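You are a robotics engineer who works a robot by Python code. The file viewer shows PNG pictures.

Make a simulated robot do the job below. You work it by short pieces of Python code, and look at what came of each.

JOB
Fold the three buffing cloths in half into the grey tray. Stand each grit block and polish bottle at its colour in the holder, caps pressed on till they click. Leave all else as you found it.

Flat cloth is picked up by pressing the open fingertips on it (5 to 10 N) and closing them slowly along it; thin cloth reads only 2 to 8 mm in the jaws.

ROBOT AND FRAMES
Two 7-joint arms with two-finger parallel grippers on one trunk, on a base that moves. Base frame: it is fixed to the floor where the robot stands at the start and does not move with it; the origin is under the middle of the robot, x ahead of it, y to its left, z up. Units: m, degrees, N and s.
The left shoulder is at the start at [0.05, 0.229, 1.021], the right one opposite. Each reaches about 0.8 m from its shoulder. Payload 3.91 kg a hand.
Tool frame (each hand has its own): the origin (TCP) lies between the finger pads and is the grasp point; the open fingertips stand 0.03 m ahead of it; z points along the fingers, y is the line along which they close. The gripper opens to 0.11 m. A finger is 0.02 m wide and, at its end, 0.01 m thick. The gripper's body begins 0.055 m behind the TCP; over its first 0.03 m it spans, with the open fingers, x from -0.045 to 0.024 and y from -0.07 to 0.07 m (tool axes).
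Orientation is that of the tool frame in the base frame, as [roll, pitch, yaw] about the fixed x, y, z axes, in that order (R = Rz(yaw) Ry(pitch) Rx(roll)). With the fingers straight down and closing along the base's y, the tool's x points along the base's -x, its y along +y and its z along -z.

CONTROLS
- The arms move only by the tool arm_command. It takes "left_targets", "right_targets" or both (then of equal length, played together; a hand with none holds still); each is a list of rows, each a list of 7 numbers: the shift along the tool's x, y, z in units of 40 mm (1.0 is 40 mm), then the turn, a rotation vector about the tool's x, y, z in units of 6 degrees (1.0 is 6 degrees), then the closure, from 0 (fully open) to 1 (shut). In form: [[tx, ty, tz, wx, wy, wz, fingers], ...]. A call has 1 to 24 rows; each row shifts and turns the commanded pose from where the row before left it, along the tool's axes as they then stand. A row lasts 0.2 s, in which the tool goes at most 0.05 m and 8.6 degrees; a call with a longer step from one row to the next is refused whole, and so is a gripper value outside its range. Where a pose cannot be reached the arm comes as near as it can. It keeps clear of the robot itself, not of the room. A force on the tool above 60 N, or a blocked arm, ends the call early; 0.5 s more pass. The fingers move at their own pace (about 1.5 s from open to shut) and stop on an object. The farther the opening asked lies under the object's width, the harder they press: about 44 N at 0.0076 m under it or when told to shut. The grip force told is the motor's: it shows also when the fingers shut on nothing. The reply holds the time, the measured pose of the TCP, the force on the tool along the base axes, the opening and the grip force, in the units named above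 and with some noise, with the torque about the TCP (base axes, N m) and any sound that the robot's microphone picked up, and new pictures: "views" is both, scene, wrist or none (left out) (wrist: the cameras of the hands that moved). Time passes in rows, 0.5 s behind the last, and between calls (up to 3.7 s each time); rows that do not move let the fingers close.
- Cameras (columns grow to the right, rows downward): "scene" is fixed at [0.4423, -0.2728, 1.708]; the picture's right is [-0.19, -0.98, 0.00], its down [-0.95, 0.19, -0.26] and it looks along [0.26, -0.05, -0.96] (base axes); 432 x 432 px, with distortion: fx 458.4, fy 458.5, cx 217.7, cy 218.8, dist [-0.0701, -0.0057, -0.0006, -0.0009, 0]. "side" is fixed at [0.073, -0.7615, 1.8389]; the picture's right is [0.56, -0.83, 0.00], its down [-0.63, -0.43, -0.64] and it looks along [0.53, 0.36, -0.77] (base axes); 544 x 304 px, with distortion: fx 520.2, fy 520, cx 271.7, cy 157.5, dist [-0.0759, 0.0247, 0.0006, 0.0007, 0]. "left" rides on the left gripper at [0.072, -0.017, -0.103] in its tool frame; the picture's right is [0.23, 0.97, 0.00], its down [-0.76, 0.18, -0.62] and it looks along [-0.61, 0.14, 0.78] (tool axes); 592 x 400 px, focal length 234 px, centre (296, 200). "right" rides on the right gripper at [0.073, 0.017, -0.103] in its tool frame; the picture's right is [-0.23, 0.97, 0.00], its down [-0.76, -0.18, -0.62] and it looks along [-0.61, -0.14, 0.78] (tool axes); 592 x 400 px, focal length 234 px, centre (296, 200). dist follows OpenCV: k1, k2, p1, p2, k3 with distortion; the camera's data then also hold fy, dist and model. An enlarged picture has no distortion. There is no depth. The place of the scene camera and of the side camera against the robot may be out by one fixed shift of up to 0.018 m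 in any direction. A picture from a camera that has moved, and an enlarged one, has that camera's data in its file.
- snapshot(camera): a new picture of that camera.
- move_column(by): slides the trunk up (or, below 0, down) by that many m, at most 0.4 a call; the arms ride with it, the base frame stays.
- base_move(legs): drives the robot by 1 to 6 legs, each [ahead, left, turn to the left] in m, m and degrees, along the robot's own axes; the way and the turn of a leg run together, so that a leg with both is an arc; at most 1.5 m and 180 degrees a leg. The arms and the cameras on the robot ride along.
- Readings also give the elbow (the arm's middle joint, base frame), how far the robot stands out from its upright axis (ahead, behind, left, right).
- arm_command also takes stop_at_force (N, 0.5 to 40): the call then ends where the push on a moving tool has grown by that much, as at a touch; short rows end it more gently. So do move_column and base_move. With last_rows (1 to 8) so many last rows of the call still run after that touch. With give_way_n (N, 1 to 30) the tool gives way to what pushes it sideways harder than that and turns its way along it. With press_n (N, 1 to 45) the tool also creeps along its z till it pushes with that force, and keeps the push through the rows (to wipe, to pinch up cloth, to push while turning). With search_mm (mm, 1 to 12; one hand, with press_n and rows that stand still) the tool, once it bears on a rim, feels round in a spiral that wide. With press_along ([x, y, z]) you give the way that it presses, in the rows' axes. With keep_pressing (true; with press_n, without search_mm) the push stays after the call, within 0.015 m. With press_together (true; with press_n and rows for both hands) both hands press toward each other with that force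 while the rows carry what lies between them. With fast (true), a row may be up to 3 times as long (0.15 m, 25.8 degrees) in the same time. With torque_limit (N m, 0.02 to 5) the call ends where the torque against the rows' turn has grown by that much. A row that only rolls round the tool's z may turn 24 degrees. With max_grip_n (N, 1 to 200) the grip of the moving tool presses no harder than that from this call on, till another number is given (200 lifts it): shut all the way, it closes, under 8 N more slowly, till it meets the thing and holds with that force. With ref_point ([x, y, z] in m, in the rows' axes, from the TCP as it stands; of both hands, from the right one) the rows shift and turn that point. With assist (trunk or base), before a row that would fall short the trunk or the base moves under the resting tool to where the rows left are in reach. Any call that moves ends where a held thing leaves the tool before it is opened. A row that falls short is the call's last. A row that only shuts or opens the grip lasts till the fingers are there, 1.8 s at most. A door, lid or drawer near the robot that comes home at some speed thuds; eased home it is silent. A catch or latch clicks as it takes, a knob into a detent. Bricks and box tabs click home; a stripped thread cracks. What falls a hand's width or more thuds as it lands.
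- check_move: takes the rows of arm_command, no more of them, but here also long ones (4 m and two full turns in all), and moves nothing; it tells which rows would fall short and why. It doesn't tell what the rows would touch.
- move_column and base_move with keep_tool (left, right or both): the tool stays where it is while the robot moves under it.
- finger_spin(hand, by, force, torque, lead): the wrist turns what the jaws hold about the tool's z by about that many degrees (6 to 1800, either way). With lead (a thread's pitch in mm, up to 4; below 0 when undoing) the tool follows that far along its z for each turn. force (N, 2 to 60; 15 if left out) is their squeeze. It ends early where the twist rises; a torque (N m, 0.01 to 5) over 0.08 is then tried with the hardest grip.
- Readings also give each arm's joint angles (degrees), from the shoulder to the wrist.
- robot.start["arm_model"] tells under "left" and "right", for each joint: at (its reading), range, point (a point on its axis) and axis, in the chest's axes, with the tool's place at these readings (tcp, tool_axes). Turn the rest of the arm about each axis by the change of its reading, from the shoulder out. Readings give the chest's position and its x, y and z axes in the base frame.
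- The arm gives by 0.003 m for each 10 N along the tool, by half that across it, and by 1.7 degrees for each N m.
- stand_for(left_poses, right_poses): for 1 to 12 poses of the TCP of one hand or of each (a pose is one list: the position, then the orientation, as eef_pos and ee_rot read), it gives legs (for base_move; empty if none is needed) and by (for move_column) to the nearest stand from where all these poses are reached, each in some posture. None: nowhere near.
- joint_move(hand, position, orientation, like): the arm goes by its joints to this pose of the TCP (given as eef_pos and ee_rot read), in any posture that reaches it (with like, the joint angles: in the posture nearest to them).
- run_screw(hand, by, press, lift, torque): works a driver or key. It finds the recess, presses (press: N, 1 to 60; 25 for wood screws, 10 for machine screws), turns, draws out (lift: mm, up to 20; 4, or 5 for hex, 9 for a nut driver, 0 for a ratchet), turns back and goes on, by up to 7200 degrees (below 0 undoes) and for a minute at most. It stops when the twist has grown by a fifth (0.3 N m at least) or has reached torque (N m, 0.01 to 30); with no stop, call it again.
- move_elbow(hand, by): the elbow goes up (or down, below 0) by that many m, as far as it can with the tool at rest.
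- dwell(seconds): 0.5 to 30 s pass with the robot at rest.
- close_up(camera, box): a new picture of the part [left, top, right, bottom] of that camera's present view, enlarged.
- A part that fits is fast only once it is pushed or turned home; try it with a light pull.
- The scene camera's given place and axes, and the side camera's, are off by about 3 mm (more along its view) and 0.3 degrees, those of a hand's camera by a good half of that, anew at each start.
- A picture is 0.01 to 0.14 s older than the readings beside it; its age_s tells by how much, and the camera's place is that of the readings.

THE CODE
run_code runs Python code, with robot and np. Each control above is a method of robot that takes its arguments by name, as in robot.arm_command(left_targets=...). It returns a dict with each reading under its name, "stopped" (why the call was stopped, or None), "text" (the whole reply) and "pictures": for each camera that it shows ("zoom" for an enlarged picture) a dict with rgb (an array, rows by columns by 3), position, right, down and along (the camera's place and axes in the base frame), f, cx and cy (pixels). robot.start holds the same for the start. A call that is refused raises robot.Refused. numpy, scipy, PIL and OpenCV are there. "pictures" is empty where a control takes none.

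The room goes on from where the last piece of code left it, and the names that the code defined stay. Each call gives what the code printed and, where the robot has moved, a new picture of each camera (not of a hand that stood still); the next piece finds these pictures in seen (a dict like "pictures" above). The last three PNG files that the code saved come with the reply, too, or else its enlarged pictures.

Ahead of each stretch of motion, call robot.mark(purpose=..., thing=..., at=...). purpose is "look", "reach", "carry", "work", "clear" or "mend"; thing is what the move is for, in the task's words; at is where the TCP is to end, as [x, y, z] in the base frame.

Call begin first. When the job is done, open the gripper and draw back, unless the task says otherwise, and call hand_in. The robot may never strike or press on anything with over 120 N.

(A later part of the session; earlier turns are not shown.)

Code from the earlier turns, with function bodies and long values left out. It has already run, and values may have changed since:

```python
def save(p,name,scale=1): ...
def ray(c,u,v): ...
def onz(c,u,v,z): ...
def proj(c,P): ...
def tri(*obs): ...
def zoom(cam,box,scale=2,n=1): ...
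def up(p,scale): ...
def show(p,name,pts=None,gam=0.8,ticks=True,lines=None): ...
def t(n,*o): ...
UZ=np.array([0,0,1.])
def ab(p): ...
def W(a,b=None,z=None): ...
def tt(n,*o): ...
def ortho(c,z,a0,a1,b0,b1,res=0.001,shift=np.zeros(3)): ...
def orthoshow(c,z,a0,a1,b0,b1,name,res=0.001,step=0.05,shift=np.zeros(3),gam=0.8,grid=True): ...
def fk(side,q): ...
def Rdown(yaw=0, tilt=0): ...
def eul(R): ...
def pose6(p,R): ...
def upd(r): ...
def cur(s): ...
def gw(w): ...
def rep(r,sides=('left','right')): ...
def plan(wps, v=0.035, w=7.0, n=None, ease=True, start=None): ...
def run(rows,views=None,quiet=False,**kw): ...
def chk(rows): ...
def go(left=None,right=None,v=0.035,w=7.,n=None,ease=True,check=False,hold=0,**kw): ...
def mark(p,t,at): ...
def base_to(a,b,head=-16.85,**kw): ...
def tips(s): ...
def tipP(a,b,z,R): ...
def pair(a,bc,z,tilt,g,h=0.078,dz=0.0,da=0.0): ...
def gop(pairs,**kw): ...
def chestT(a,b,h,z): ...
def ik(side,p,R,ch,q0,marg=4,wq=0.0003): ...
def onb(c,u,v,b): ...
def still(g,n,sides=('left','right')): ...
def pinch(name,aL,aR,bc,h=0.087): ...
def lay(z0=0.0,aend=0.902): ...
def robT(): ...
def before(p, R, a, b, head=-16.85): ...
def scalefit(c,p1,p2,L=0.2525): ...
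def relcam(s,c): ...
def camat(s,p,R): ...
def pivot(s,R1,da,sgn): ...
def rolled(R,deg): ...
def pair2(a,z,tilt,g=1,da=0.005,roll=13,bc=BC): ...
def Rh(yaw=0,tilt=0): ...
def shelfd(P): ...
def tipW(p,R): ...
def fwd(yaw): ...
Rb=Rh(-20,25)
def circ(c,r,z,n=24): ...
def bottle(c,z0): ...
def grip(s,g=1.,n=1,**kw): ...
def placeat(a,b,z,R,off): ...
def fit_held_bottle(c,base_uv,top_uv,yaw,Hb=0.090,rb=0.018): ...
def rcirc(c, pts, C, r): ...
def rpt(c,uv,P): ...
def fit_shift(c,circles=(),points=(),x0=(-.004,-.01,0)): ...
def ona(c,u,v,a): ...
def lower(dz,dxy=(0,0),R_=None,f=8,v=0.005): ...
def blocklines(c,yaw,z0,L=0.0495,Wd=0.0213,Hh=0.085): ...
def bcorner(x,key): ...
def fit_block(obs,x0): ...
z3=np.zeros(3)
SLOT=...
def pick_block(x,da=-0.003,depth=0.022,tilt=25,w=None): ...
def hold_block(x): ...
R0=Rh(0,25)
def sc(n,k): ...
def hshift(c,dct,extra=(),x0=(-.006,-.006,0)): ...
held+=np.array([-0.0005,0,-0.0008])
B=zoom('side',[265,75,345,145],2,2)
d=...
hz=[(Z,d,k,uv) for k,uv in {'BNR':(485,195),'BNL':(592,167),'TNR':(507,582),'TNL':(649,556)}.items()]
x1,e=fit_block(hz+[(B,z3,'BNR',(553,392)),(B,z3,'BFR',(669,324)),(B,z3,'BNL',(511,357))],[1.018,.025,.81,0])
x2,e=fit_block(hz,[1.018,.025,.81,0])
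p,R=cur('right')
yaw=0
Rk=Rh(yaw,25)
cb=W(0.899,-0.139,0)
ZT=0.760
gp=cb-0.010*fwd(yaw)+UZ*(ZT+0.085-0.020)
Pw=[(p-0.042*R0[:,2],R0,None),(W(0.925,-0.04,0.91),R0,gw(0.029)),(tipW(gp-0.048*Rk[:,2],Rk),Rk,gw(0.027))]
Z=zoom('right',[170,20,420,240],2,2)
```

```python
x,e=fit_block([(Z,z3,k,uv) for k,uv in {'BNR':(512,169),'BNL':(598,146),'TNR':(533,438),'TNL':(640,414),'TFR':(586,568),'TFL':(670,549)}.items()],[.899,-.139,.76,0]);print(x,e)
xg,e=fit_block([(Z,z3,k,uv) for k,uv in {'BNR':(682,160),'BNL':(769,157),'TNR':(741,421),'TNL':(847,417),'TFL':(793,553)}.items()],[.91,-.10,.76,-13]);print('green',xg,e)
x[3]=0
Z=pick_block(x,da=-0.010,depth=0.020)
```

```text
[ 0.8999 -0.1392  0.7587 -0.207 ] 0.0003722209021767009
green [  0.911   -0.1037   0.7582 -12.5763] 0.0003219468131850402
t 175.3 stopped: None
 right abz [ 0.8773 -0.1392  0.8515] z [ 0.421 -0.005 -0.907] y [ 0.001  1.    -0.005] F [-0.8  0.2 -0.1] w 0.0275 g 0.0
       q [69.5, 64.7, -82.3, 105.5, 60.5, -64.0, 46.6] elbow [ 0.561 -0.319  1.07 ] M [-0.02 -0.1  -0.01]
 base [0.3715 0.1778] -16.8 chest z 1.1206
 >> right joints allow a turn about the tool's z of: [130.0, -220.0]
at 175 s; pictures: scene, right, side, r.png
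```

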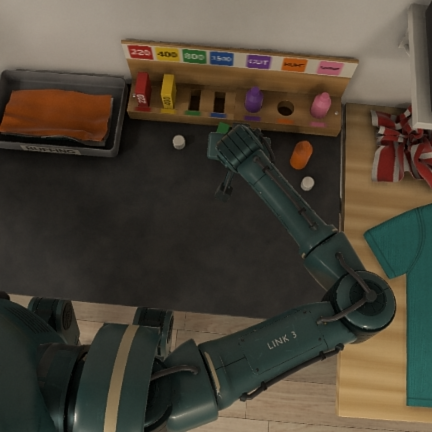

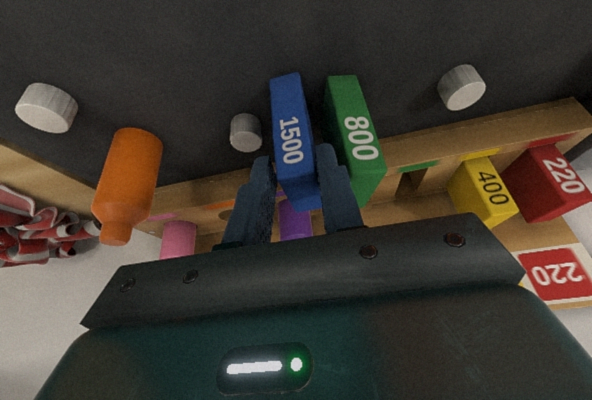

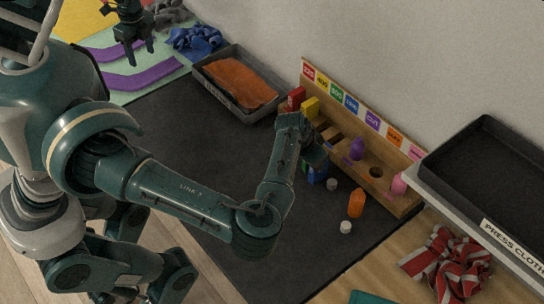

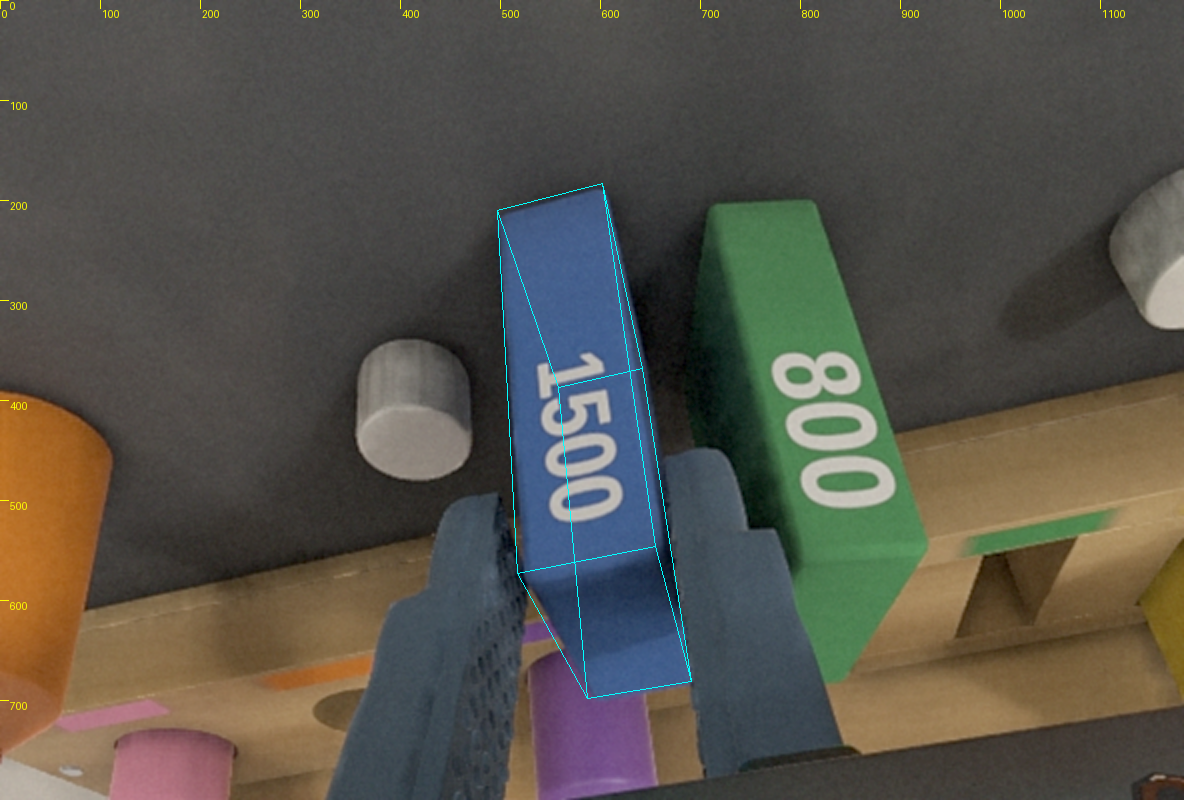

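```python
held=hold_block(x);held+=np.array([-0.0003,0,-0.0005])
mark('carry','blue grit block',placeat(1.0105,-0.093,0.772,R0,held))
Pw=[(placeat(x[0],x[1]-0.003,0.81,R0,held),R0,1),(placeat(0.915,-0.138,0.858,R0,held),R0,1),(placeat(0.975,-0.10,0.860,R0,held),R0,1),(placeat(1.0103,-0.093,0.811,R0,held),R0,1)]
r=go(None,Pw,v=0.024)
Z=zoom('right',[170,20,420,240],2,2);show(Z,'r.png',gam=0.7)
B=zoom('side',[295,100,375,170],2,2);show(B,'d.png',gam=0.8)
```

```text
t 176.3 stopped: None
 right abz [ 0.8773 -0.1393  0.8515] z [ 0.421  0.003 -0.907] y [-0.001  1.     0.003] F [-0.8  0.4  2.2] w 0.0204 g 26.2
       q [69.3, 64.8, -82.1, 105.3, 60.9, -63.6, 46.3] elbow [ 0.561 -0.319  1.07 ] M [-0.06 -0.08 -0.02]
 base [0.3715 0.1778] -16.8 chest z 1.1206
 >> right joints allow a turn about the tool's z of: [130.0, -220.0]
off [0.0182 0.0005 0.0929]
t 178.9 stopped: None
 right abz [ 0.9881 -0.0927  0.9018] z [ 0.424  0.    -0.906] y [-0.001  1.     0.   ] F [-1.2  0.4 -0.9] w 0.0207 g 26.1
       q [77.3, 44.2, -78.5, 80.1, 65.6, -70.6, 37.5] elbow [ 0.65  -0.248  1.072] M [-0.05 -0.15 -0.02]
 base [0.3715 0.1778] -16.8 chest z 1.1198
 >> right joints allow a turn about the tool's z of: [140.0, -210.0]
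at 179 s; pictures: scene, right, side, r.png, d.png
```

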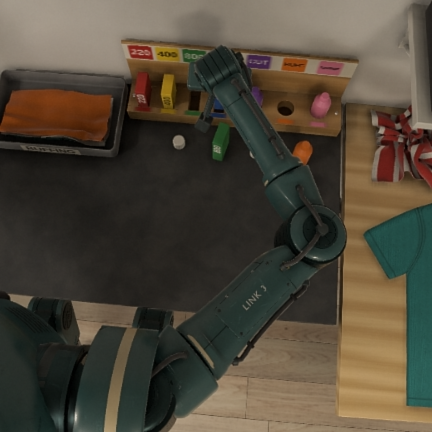

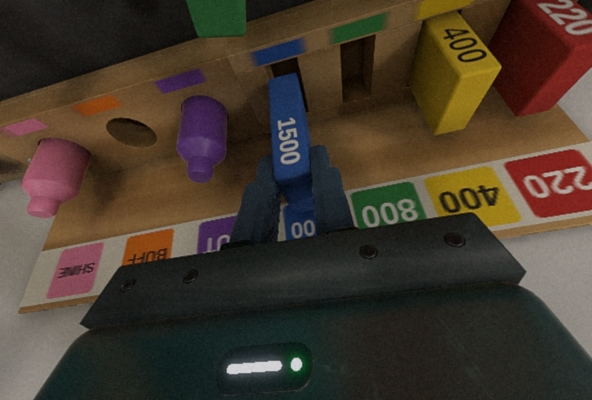

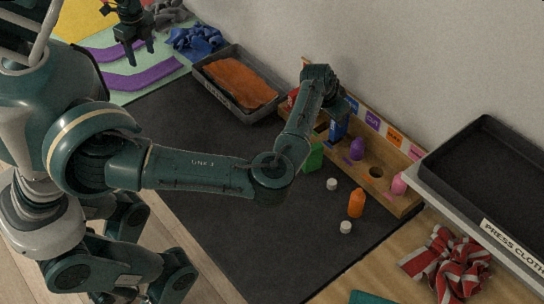

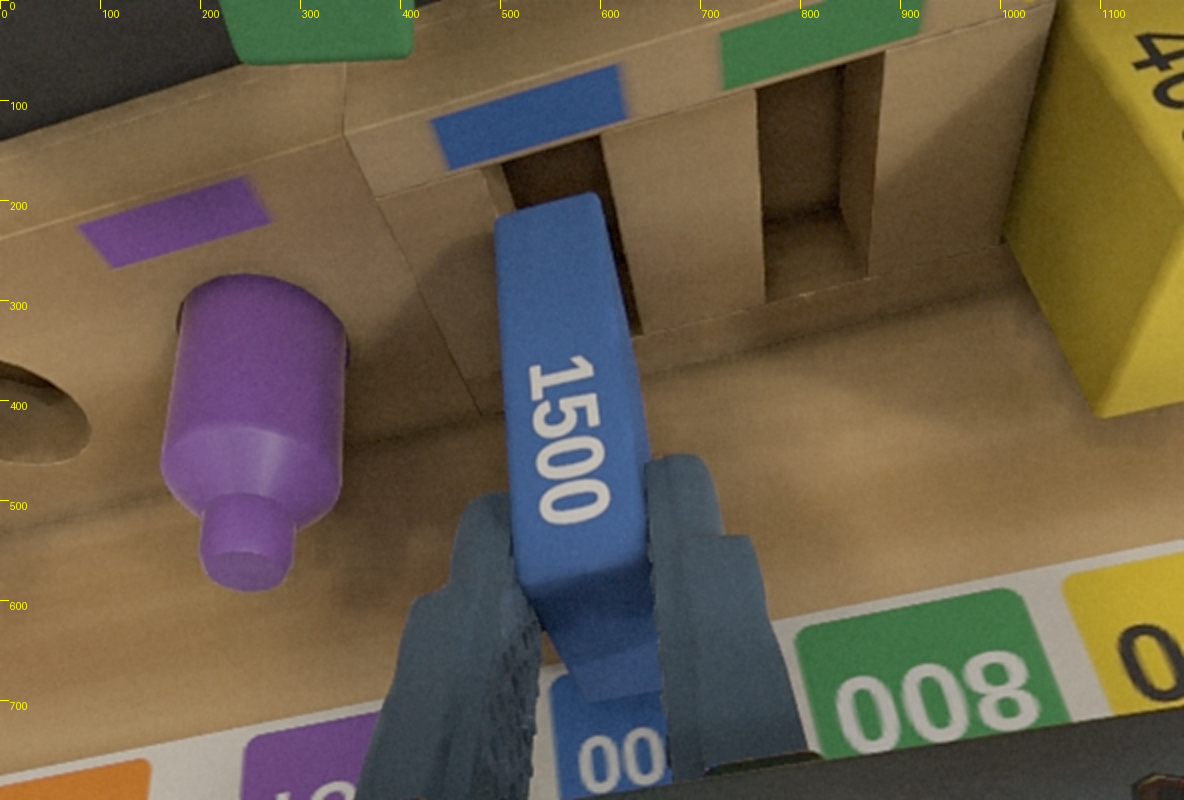

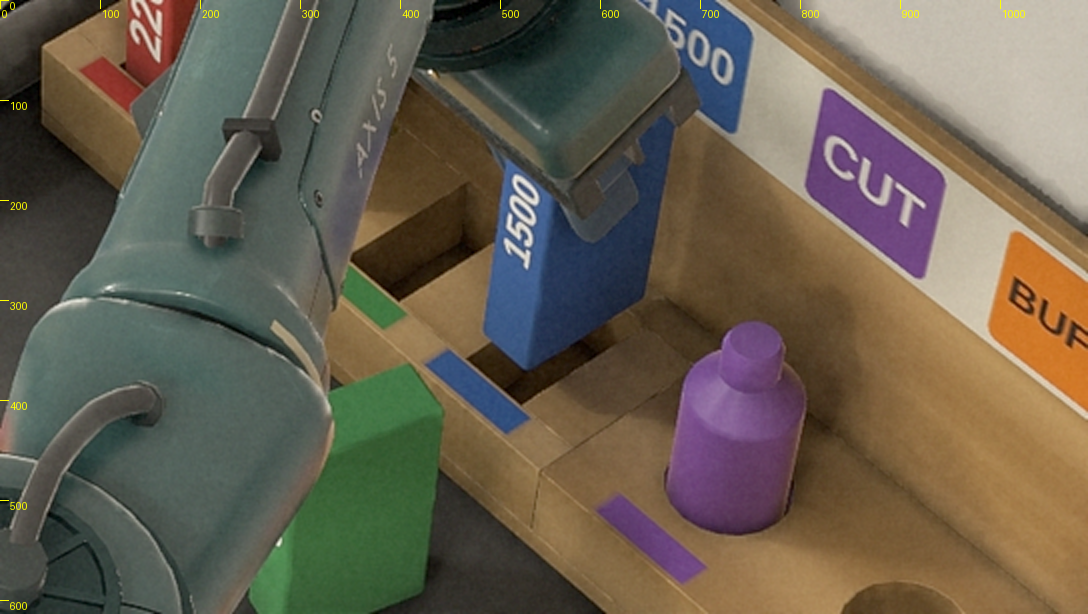

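```python
d,e=hshift(Z,{'blue NR':(481,168),'blue NL':(600,135),'blue FL':(642,334),'green NR':(756,88),'green NL':(884,51),'green FR':(765,303),'green FL':(870,278),'yellow FR':(1001,243)});print('shift',d,e)
print('side check',proj(B,[W(sc('blue',k)) for k in('NL','NR','FR')]+[W(sc('green','FL'))]).round())
hz=[(Z,d,k,uv) for k,uv in {'BNR':(494,216),'BNL':(598,190),'TNR':(516,588),'TNL':(647,562)}.items()]
x1,e=fit_block(hz+[(B,z3,'BNR',(527,371)),(B,z3,'BFR',(645,298)),(B,z3,'BNL',(483,334))],[1.018,-.085,.81,0]);print('all',x1,e,'move',SLOT['blue']-x1[:3])
x2,e=fit_block(hz,[1.018,-.085,.81,0]);print('hand',x2,e,'move',SLOT['blue']-x2[:3])
p,R=cur('right');print('model move',SLOT['blue']+d-ab(p+R@held))
```

```text
shift [-0.0082 -0.0068 -0.0003] 0.0007909283579410537
side check [[466. 359.]
 [521. 406.]
 [644. 326.]
 [468. 181.]]
all [ 1.0191 -0.0869  0.8108 -0.4868] 0.0010010712868355753 move [-0.0008  0.0011 -0.0137]
hand [ 1.0188 -0.0864  0.8115  0.0704] 0.0008252510046742878 move [-0.0005  0.0006 -0.0144]
model move [-0.001   0.     -0.0136]
at 179 s; pictures: none, as the robot has not moved
```

```python
p0=cur('right')[0]
r=lower(0.05,(-0.0008,0.0008),R0)
p,R=cur('right')
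if p0[2]-p[2]>0.037:
    mark('clear','blue grit block',p-0.05*R0[:,2])
    r=grip('right',gw(0.031),quiet=True)
    yaw=-12.8;Rk=Rh(yaw,25);cb=W(0.9108,-0.1037,0);ZT=0.7585
    gp=cb-0.003*fwd(yaw)+UZ*(ZT+0.085-0.022)
    mark('reach','green grit block',tipW(gp,Rk))
    Pw=[(p-0.04*R0[:,2],R0,None),(W(0.925,-0.095,0.905),Rh(-6,25),gw(0.033)),(tipW(gp-0.048*Rk[:,2],Rk),Rk,gw(0.033))]
    r=go(None,Pw,v=0.026)
    Z=zoom('right',[170,20,420,240],2,2);show(Z,'r.png',gam=0.7,lines=blocklines(cb,yaw,ZT))
```

```text
t 182.2 stopped: stopped in row 9 (right hand): the force on the tool changed by as much as was asked; the commanded pose now lies on the row's line, as far along as the tool got
 right abz [ 0.9871 -0.0918  0.862 ] z [ 0.421 -0.003 -0.907] y [ 0.001  1.    -0.003] F [-1.4  0.1  2.4] w 0.0207 g 26.2
       q [74.3, 43.4, -80.8, 78.4, 63.8, -66.1, 38.4] elbow [ 0.65  -0.245  1.058] M [-0.12 -0.12 -0.03]
 base [0.3715 0.1778] -16.8 chest z 1.12
 >> right joints allow a turn about the tool's z of: [140.0, -210.0]
 >> stopped in row 9 (right hand): the force on the tool changed by as much as was asked; the commanded pose now lies on the row's line, as far along as the tool got
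went down 0.03980000000000006
t 184.7 stopped: None
 right abz [ 0.876  -0.0962  0.893 ] z [ 0.413 -0.088 -0.906] y [0.216 0.976 0.003] F [-0.5  0.4 -0.6] w 0.0337 g 0.1
       q [74.3, 58.3, -80.6, 109.7, 58.3, -78.0, 66.1] elbow [ 0.594 -0.3    1.074] M [-0.04 -0.11  0.  ]
 base [0.3715 0.1778] -16.8 chest z 1.1195
 >> right joints allow a turn about the tool's z of: [110.0, -250.0]
at 185 s; pictures: scene, right, side, r.png
```

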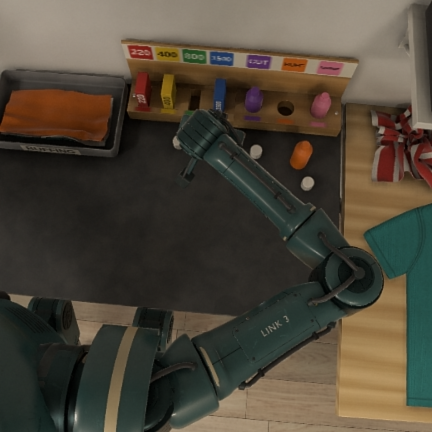

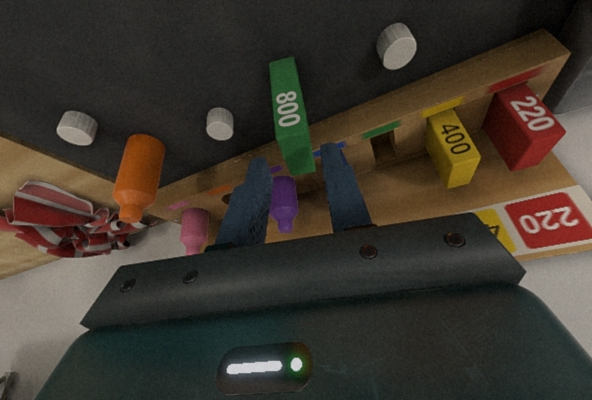

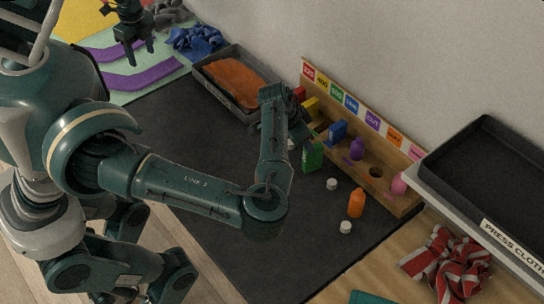

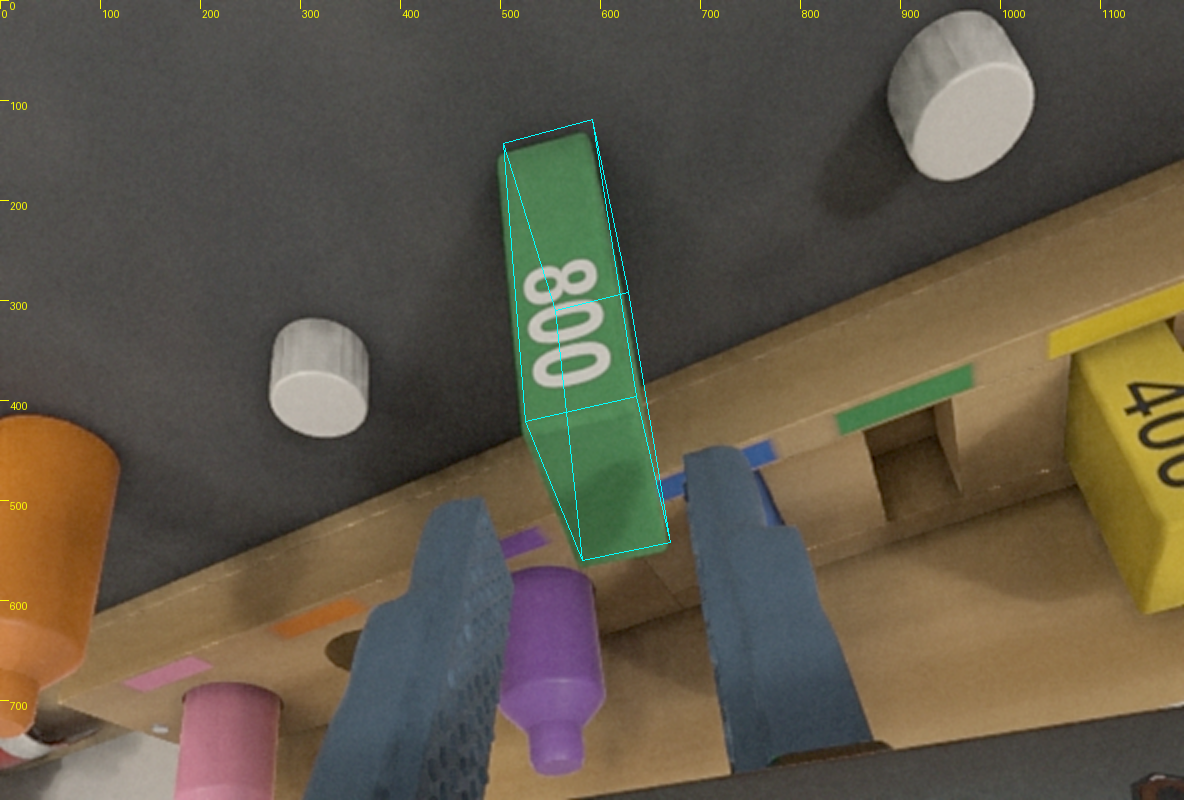

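```python
x,e=fit_block([(Z,z3,k,uv) for k,uv in {'BNR':(497,155),'BNL':(586,131),'TNR':(522,436),'TNL':(631,412),'TFR':(580,567),'TFL':(667,549)}.items()],[.911,-.104,.76,-12.8]);print(x,e)
x[3]=-12.8
Z=pick_block(x)
```

```text
[  0.9126  -0.1056   0.7592 -11.9274] 0.00048175701725486353
t 186.2 stopped: None
 right abz [ 0.8974 -0.1017  0.8496] z [ 0.411 -0.098 -0.906] y [ 0.223  0.975 -0.005] F [-0.8  0.5 -0.4] w 0.0337 g 0.0
       q [70.2, 54.9, -82.1, 102.3, 54.4, -72.8, 64.8] elbow [ 0.604 -0.289  1.056] M [-0.07 -0.12 -0.01]
 base [0.3715 0.1778] -16.8 chest z 1.1195
 >> right joints allow a turn about the tool's z of: [190.0, -250.0]
at 186 s; pictures: scene, right, side, r.png
```

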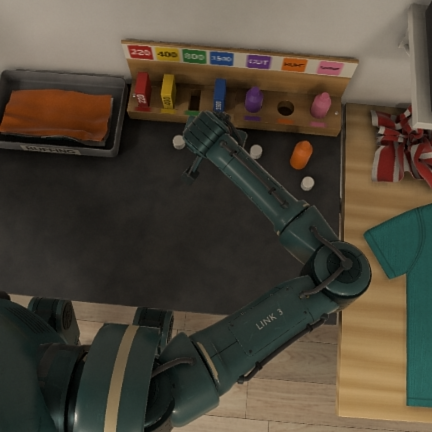

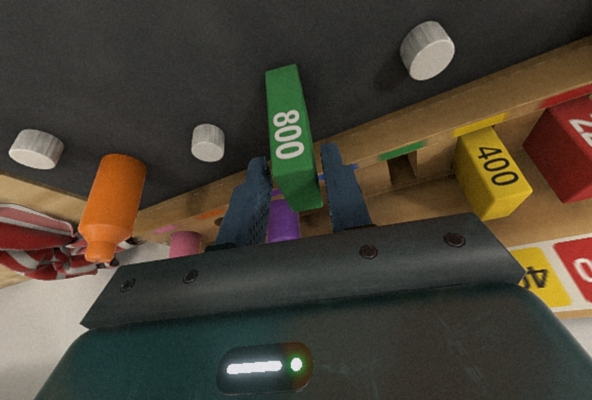

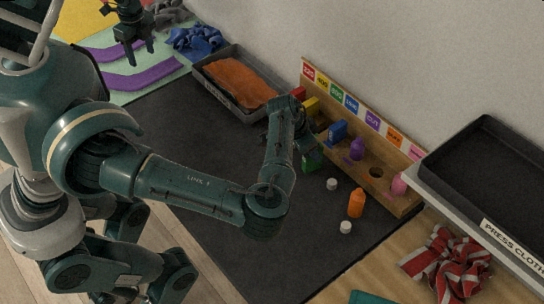

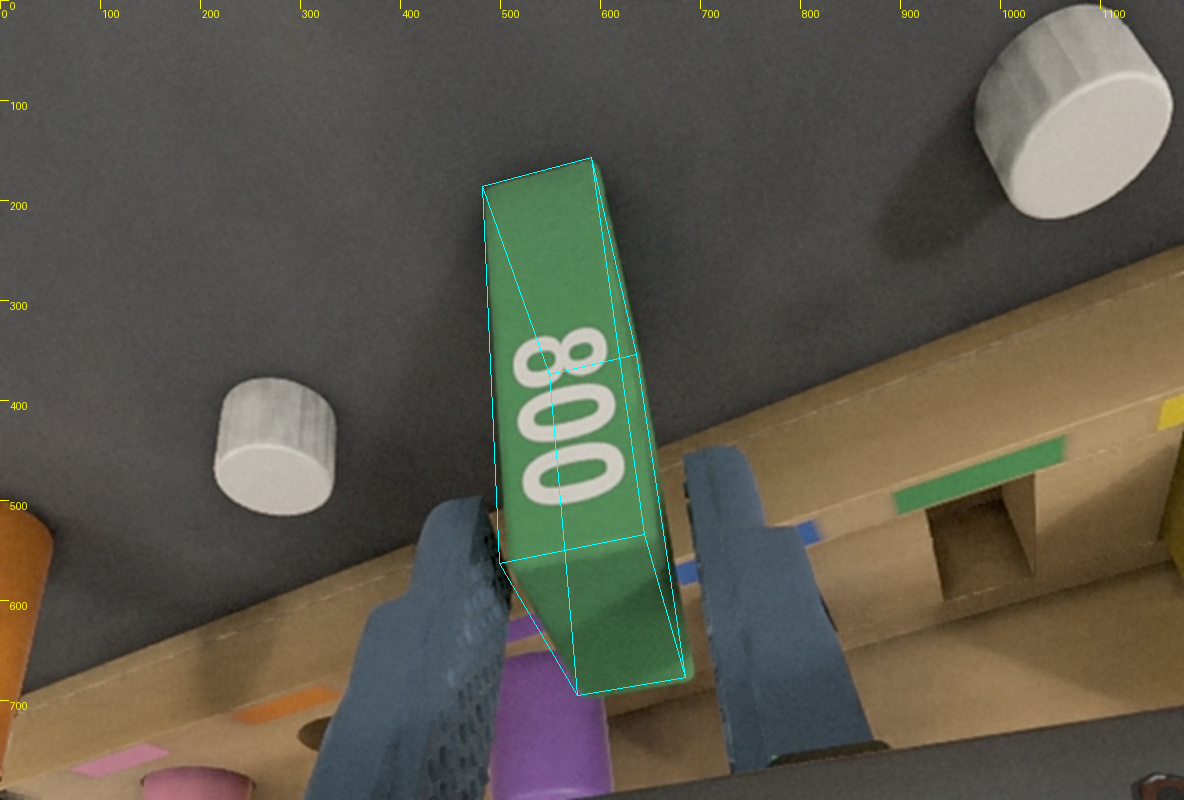

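```python
held=hold_block(x)
mark('carry','green grit block',placeat(1.0105,-0.0375,0.772,R0,held))
Rk=Rh(-11,25);Ra=Rh(-2,25)
Pw=[(placeat(0.913,-0.10,0.79,Rk,held),Rk,1),(placeat(0.94,-0.047,0.82,Ra,held),Ra,1),(placeat(0.975,-0.038,0.82,R0,held),R0,1),(placeat(1.010,-0.0375,0.811,R0,held),R0,1)]
r=go(None,Pw,v=0.022)
Z=zoom('right',[170,20,420,240],2,2);show(Z,'r.png',gam=0.7)
B=zoom('side',[280,88,360,158],2,2);show(B,'d.png',gam=0.8)
```

```text
t 187.0 stopped: None
 right abz [ 0.8975 -0.1015  0.8496] z [ 0.411 -0.098 -0.906] y [ 0.223  0.975 -0.005] F [-0.9  0.6 -0.3] w 0.0207 g 28.6
       q [70.2, 54.9, -82.1, 102.3, 54.4, -72.8, 64.8] elbow [ 0.604 -0.289  1.056] M [-0.07 -0.12 -0.02]
 base [0.3715 0.1778] -16.8 chest z 1.1195
 >> right joints allow a turn about the tool's z of: [190.0, -250.0]
off [0.0237 0.0001 0.0878]
t 189.2 stopped: None
 right abz [ 0.9944 -0.038   0.9004] z [ 0.419  0.002 -0.908] y [0.001 1.    0.003] F [ 0.1  1.1 -0.4] w 0.0204 g 28.2
       q [77.6, 37.0, -79.0, 78.3, 63.2, -72.6, 42.8] elbow [ 0.673 -0.217  1.069] M [-0.12  0.02 -0.05]
 base [0.3715 0.1778] -16.8 chest z 1.1212
 >> right joints allow a turn about the tool's z of: [190.0, -220.0]
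at 189 s; pictures: scene, right, side, r.png, d.png
```

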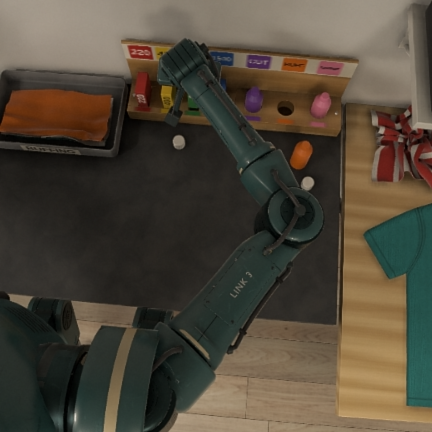

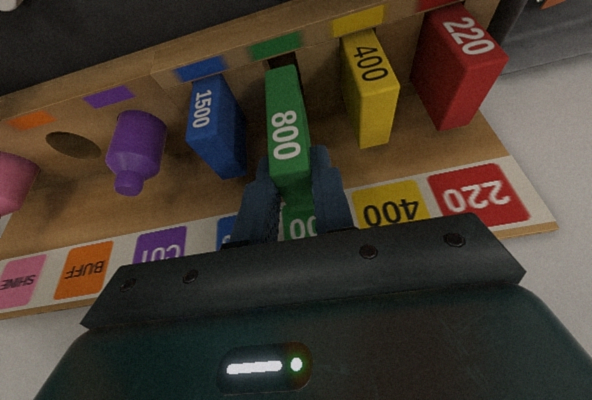

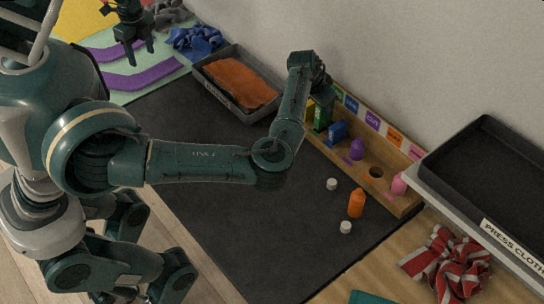

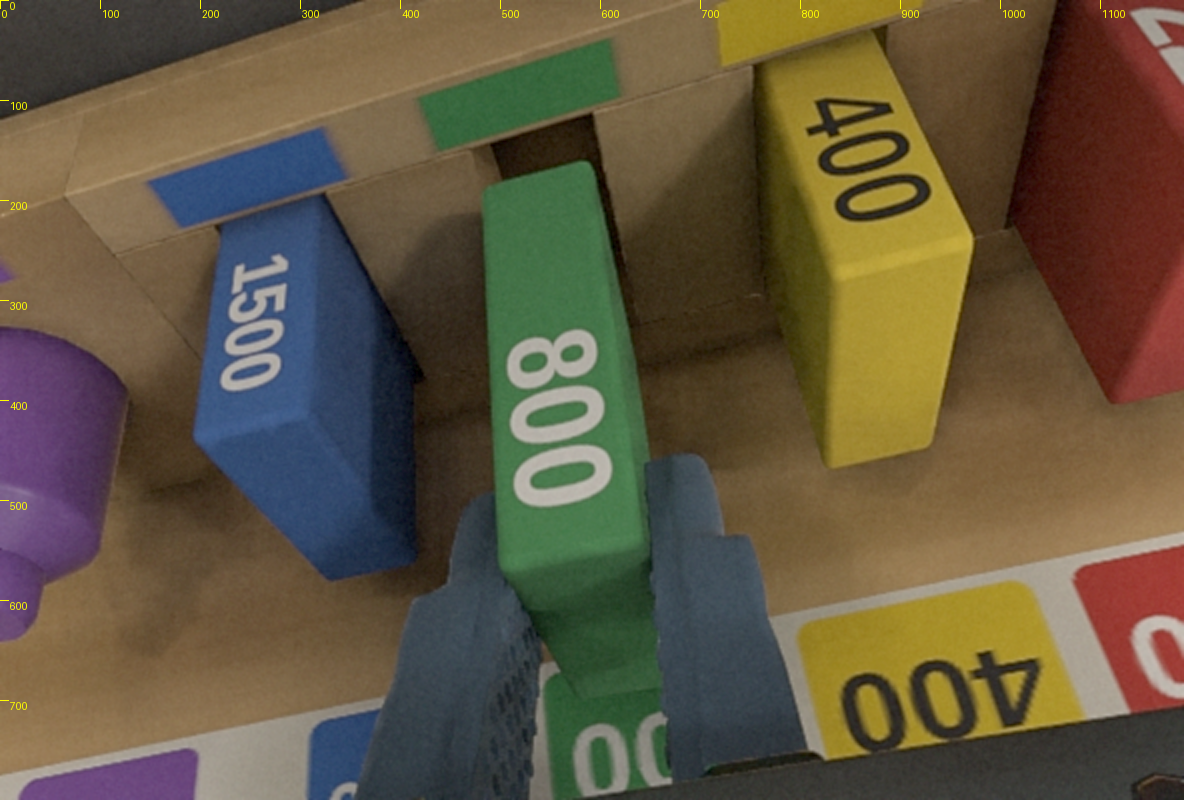

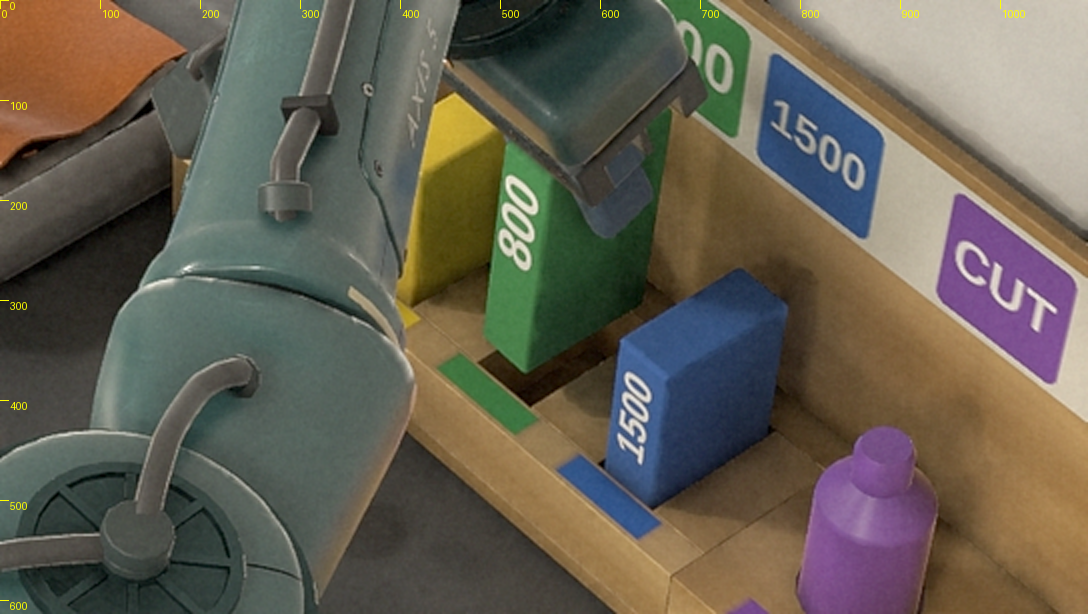

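```python
d,e=hshift(Z,{'green NR':(470,147),'green NL':(592,114),'green FL':(636,327),'yellow NR':(753,65),'yellow NL':(885,27),'blue NL':(324,193),'blue FL':(425,380),'blue NR':(214,226),'red FR':(1006,229)});print('shift',d,e)
print('side check',proj(B,[W(sc('green',k)) for k in('NL','NR','FR')]).round())
hz=[(Z,d,k,uv) for k,uv in {'BNR':(482,186),'BNL':(591,159),'TNR':(501,572),'TNL':(647,545)}.items()]
x1,e=fit_block(hz+[(B,z3,'BNR',(527,375)),(B,z3,'BFR',(643,303)),(B,z3,'BNL',(483,338))],[1.018,-.03,.81,0]);print('all',x1,e,'move',SLOT['green']-x1[:3])
x2,e=fit_block(hz,[1.018,-.03,.81,0]);print('hand',x2,e,'move',SLOT['green']-x2[:3])
p,R=cur('right');print('model move',SLOT['green']+d-ab(p+R@held))
```

```text
shift [-0.0072 -0.0082  0.0008] 0.0008697555200043727
side check [[476. 362.]
 [529. 407.]
 [652. 330.]]
all [ 1.0163 -0.0302  0.8109 -0.2273] 0.0007867502113427238 move [ 0.002  0.    -0.014]
hand [ 1.0154 -0.0303  0.8121 -1.1514] 0.00045661421405365776 move [ 0.0029  0.0001 -0.0152]
model move [ 0.0014 -0.0006 -0.0131]
at 189 s; pictures: none, as the robot has not moved
```

```python
p0=cur('right')[0]
r=lower(0.05,(0.0017,0.0),R0)
p,R=cur('right')
if p0[2]-p[2]>0.037:
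    mark('clear','green grit block',p-0.05*R0[:,2])
    r=grip('right',gw(0.031),quiet=True)
    cb=W(0.8995,-0.275,0);ZT=0.762
    gp=cb+0.004*fwd(-20)+UZ*(ZT+0.046)
    mark('reach','orange polish bottle',tipW(gp,Rb))
    Pw=[(p-0.04*R0[:,2],R0,None),(W(0.915,-0.12,0.912),Rh(-8,25),gw(0.045)),(tipW(gp-0.066*Rb[:,2]+0.003*UZ,Rb),Rb,gw(0.05))]
    r=go(None,Pw,v=0.03)
    Z=zoom('right',[170,20,420,240],2,2);show(Z,'r.png',gam=0.7,lines=bottle(cb,ZT))
```

```text
t 192.4 stopped: stopped in row 9 (right hand): the force on the tool changed by as much as was asked; the commanded pose now lies on the row's line, as far along as the tool got
 right abz [ 0.996  -0.0376  0.8594] z [ 0.427 -0.005 -0.904] y [ 0.001  1.    -0.005] F [-0.8  1.1  1.1] w 0.0204 g 28.5
       q [74.7, 36.2, -81.6, 76.5, 60.7, -67.5, 43.9] elbow [ 0.673 -0.213  1.054] M [-0.07 -0.12  0.  ]
 base [0.3715 0.1778] -16.8 chest z 1.12
 >> right joints allow a turn about the tool's z of: [190.0, -220.0]
 >> stopped in row 9 (right hand): the force on the tool changed by as much as was asked; the commanded pose now lies on the row's line, as far along as the tool got
went down 0.040999999999999925
t 195.5 stopped: None
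 right abz [ 0.8657 -0.2623  0.899 ] z [ 0.393 -0.137 -0.909] y [0.339 0.941 0.005] F [-0.6  0.7 -0.5] w 0.05 g 0.0
       q [71.2, 75.8, -76.6, 100.7, 66.6, -68.8, 48.6] elbow [ 0.511 -0.343  1.094] M [-0.11 -0.1  -0.03]
 base [0.3715 0.1778] -16.8 chest z 1.12
 >> right joints allow a turn about the tool's z of: [120.0, -220.0]
at 196 s; pictures: scene, right, side, r.png
```

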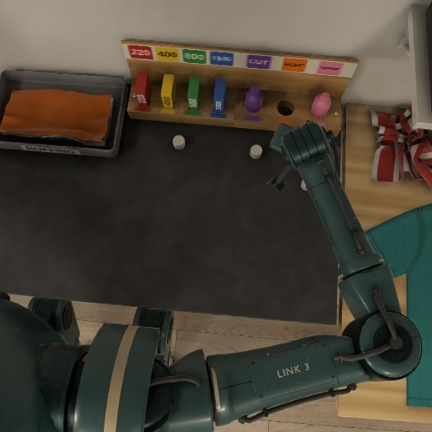

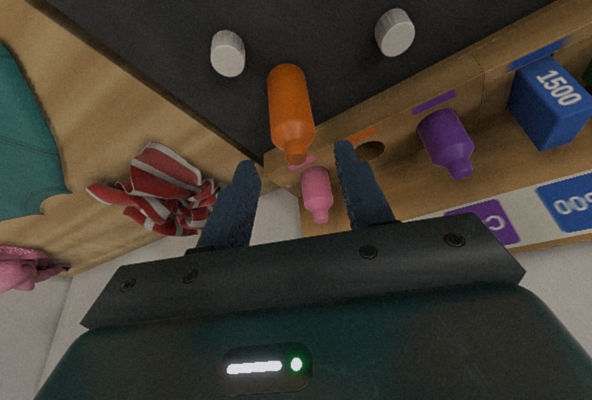

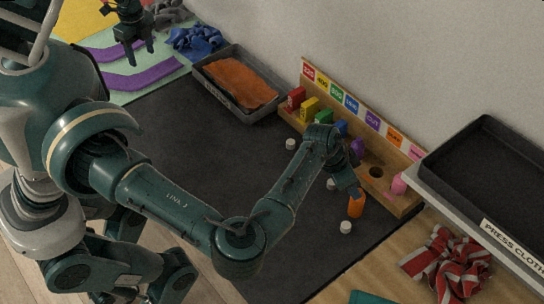

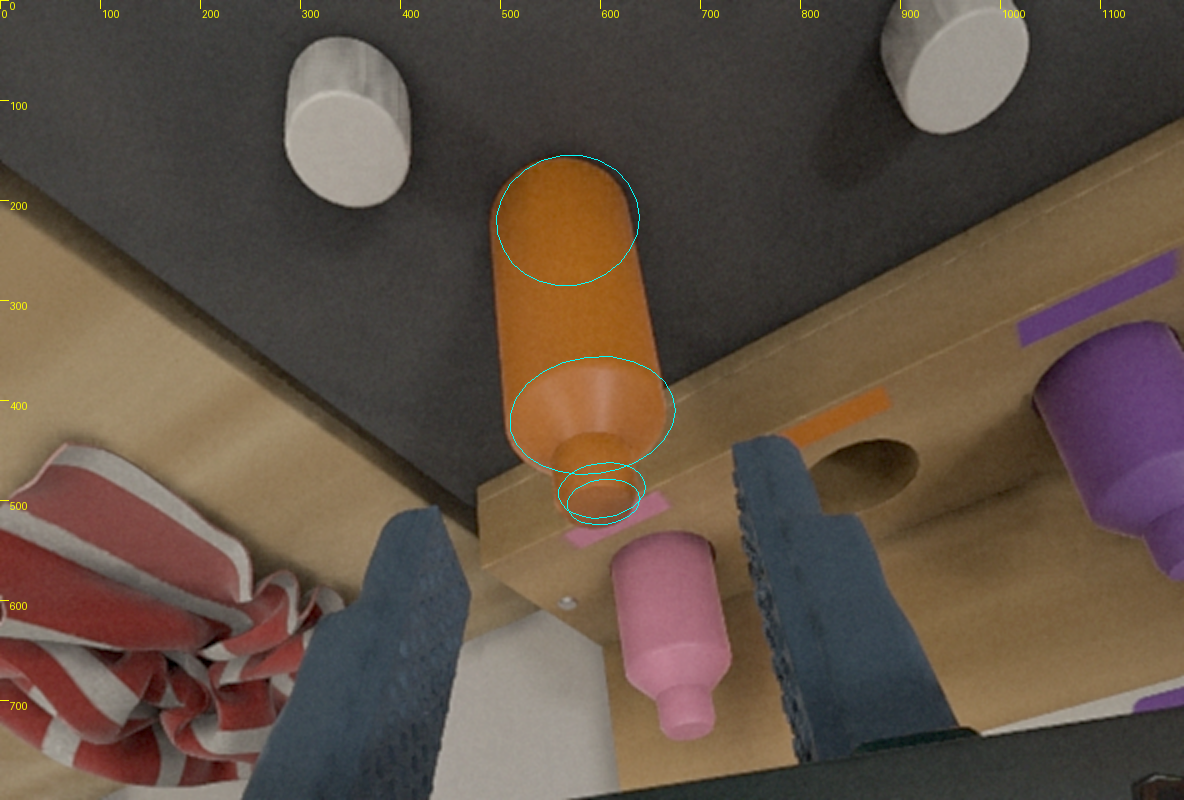

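```python
b_,t_=fit_held_bottle(Z,(558,157),(597,507),-20);print(ab(b_),ab(t_))
cb=t_.copy();cb[2]=0;ZT=float(np.clip(b_[2],0.760,0.765))
gp=cb+0.004*fwd(-20)+UZ*(ZT+0.047)
r=go(None,[(tipW(gp-0.035*Rb[:,2],Rb),Rb,None),(tipW(gp,Rb),Rb,None)],v=0.018)
Z=zoom('right',[170,60,420,240],2,2);show(Z,'r.png',gam=0.7,lines=bottle(cb,ZT))
```

```text
[ 0.899  -0.2727  0.7636] [ 0.8979 -0.2758  0.8536]
t 196.9 stopped: None
 right abz [ 0.8897 -0.2736  0.8372] z [ 0.399 -0.149 -0.905] y [ 0.347  0.938 -0.002] F [-0.2  0.6 -0.2] w 0.05 g 0.0
       q [68.1, 70.4, -82.2, 91.2, 63.1, -59.4, 48.7] elbow [ 0.534 -0.332  1.077] M [-0.08 -0.04 -0.02]
 base [0.3715 0.1778] -16.8 chest z 1.1203
 >> right joints allow a turn about the tool's z of: [120.0, -220.0]
at 197 s; pictures: scene, right, side, r.png
```

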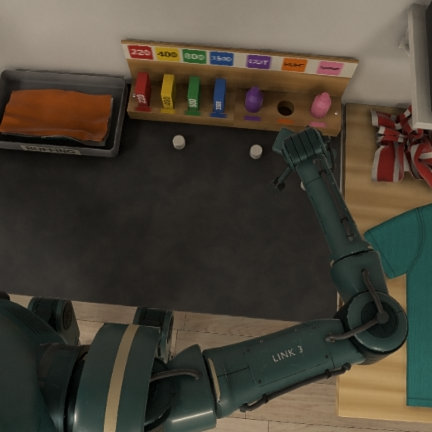

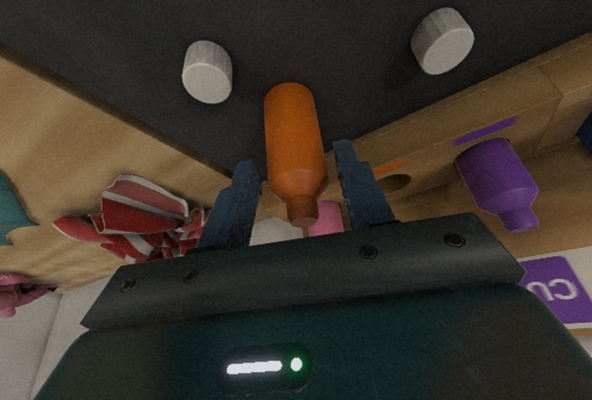

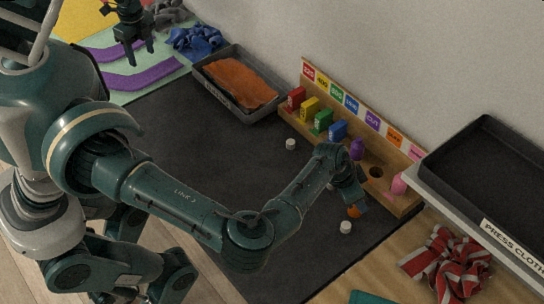

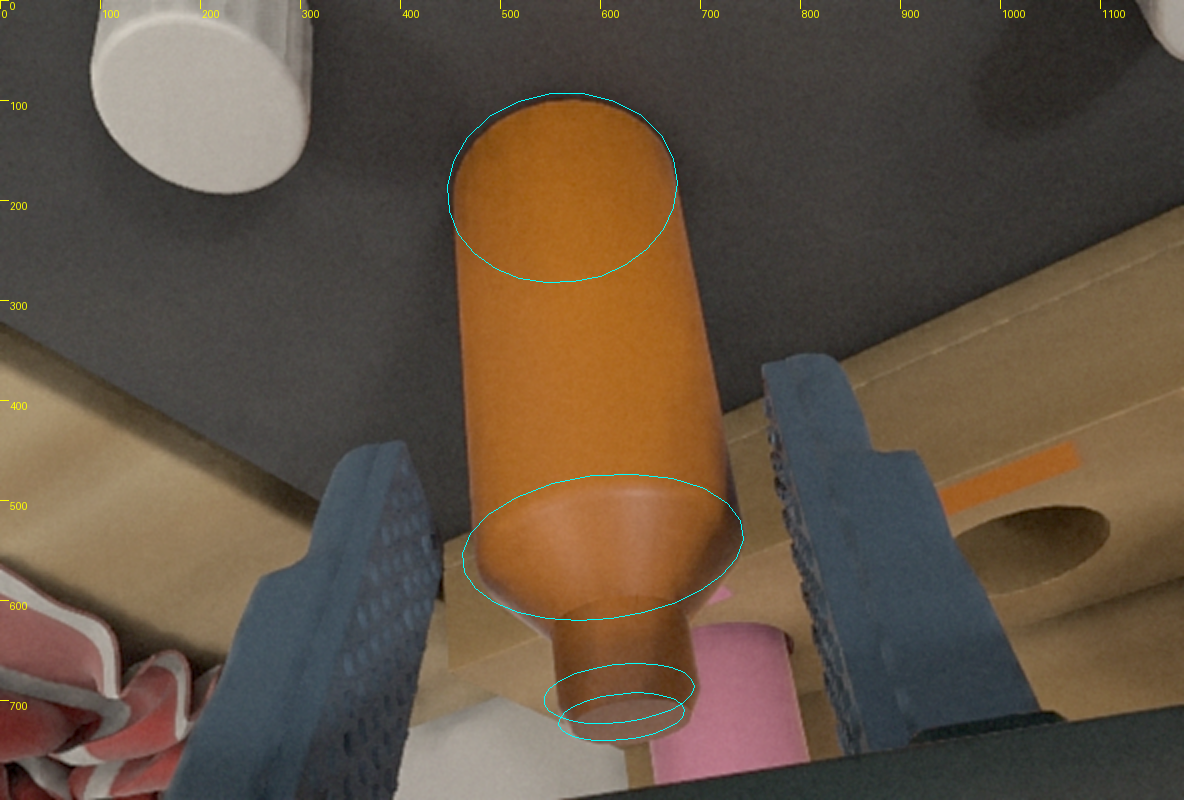

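```python
b_,t_=fit_held_bottle(Z,(566,99),(630,721),-20);print(ab(b_),ab(t_))
p,R=cur('right');cbase=t_.copy();cbase[2]=b_[2];held=R.T@(cbase-p);held[1]=0;print(held)
r=grip('right',1,max_grip_n=25)
mark('carry','orange polish bottle',placeat(1.0102,-0.2393,0.775,Rb,held))
cb_=ab(cbase)
Pw=[(placeat(cb_[0]+.003,cb_[1]+.003,0.795,Rb,held),Rb,1),(placeat(0.945,-0.243,0.824,Rb,held),Rb,1),(placeat(1.0098,-0.2393,0.815,Rb,held),Rb,1)]
r=go(None,Pw,v=0.022)
Z=zoom('right',[170,20,420,240],2,2);show(Z,'r.png',gam=0.7)
B=zoom('side',[335,130,415,200],2,2);show(B,'d.png',gam=0.8)
```

```text
[ 0.9004 -0.2718  0.7638] [ 0.8991 -0.2753  0.8538]
[0.0227 0.     0.0704]
t 198.2 stopped: None
 right abz [ 0.8897 -0.2733  0.8375] z [ 0.4   -0.15  -0.904] y [ 0.347  0.938 -0.002] F [-0.3  0.5 -0.1] w 0.0347 g 25.7
       q [68.1, 70.4, -82.1, 91.2, 63.1, -59.4, 48.8] elbow [ 0.534 -0.332  1.077] M [-0.08 -0.05 -0.02]
 base [0.3715 0.1778] -16.8 chest z 1.1203
 >> right joints allow a turn about the tool's z of: [120.0, -220.0]
t 200.4 stopped: None
 right abz [ 1.0018 -0.235   0.888 ] z [ 0.397 -0.149 -0.906] y [ 0.337  0.941 -0.006] F [-0.7  0.2 -1.1] w 0.0347 g 25.5
       q [76.0, 48.9, -76.9, 65.2, 65.1, -68.4, 38.3] elbow [ 0.632 -0.267  1.072] M [-0.04 -0.12  0.01]
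 base [0.3715 0.1778] -16.8 chest z 1.1203
 >> right joints allow a turn about the tool's z of: [140.0, -210.0]
at 200 s; pictures: scene, right, side, r.png, d.png
```

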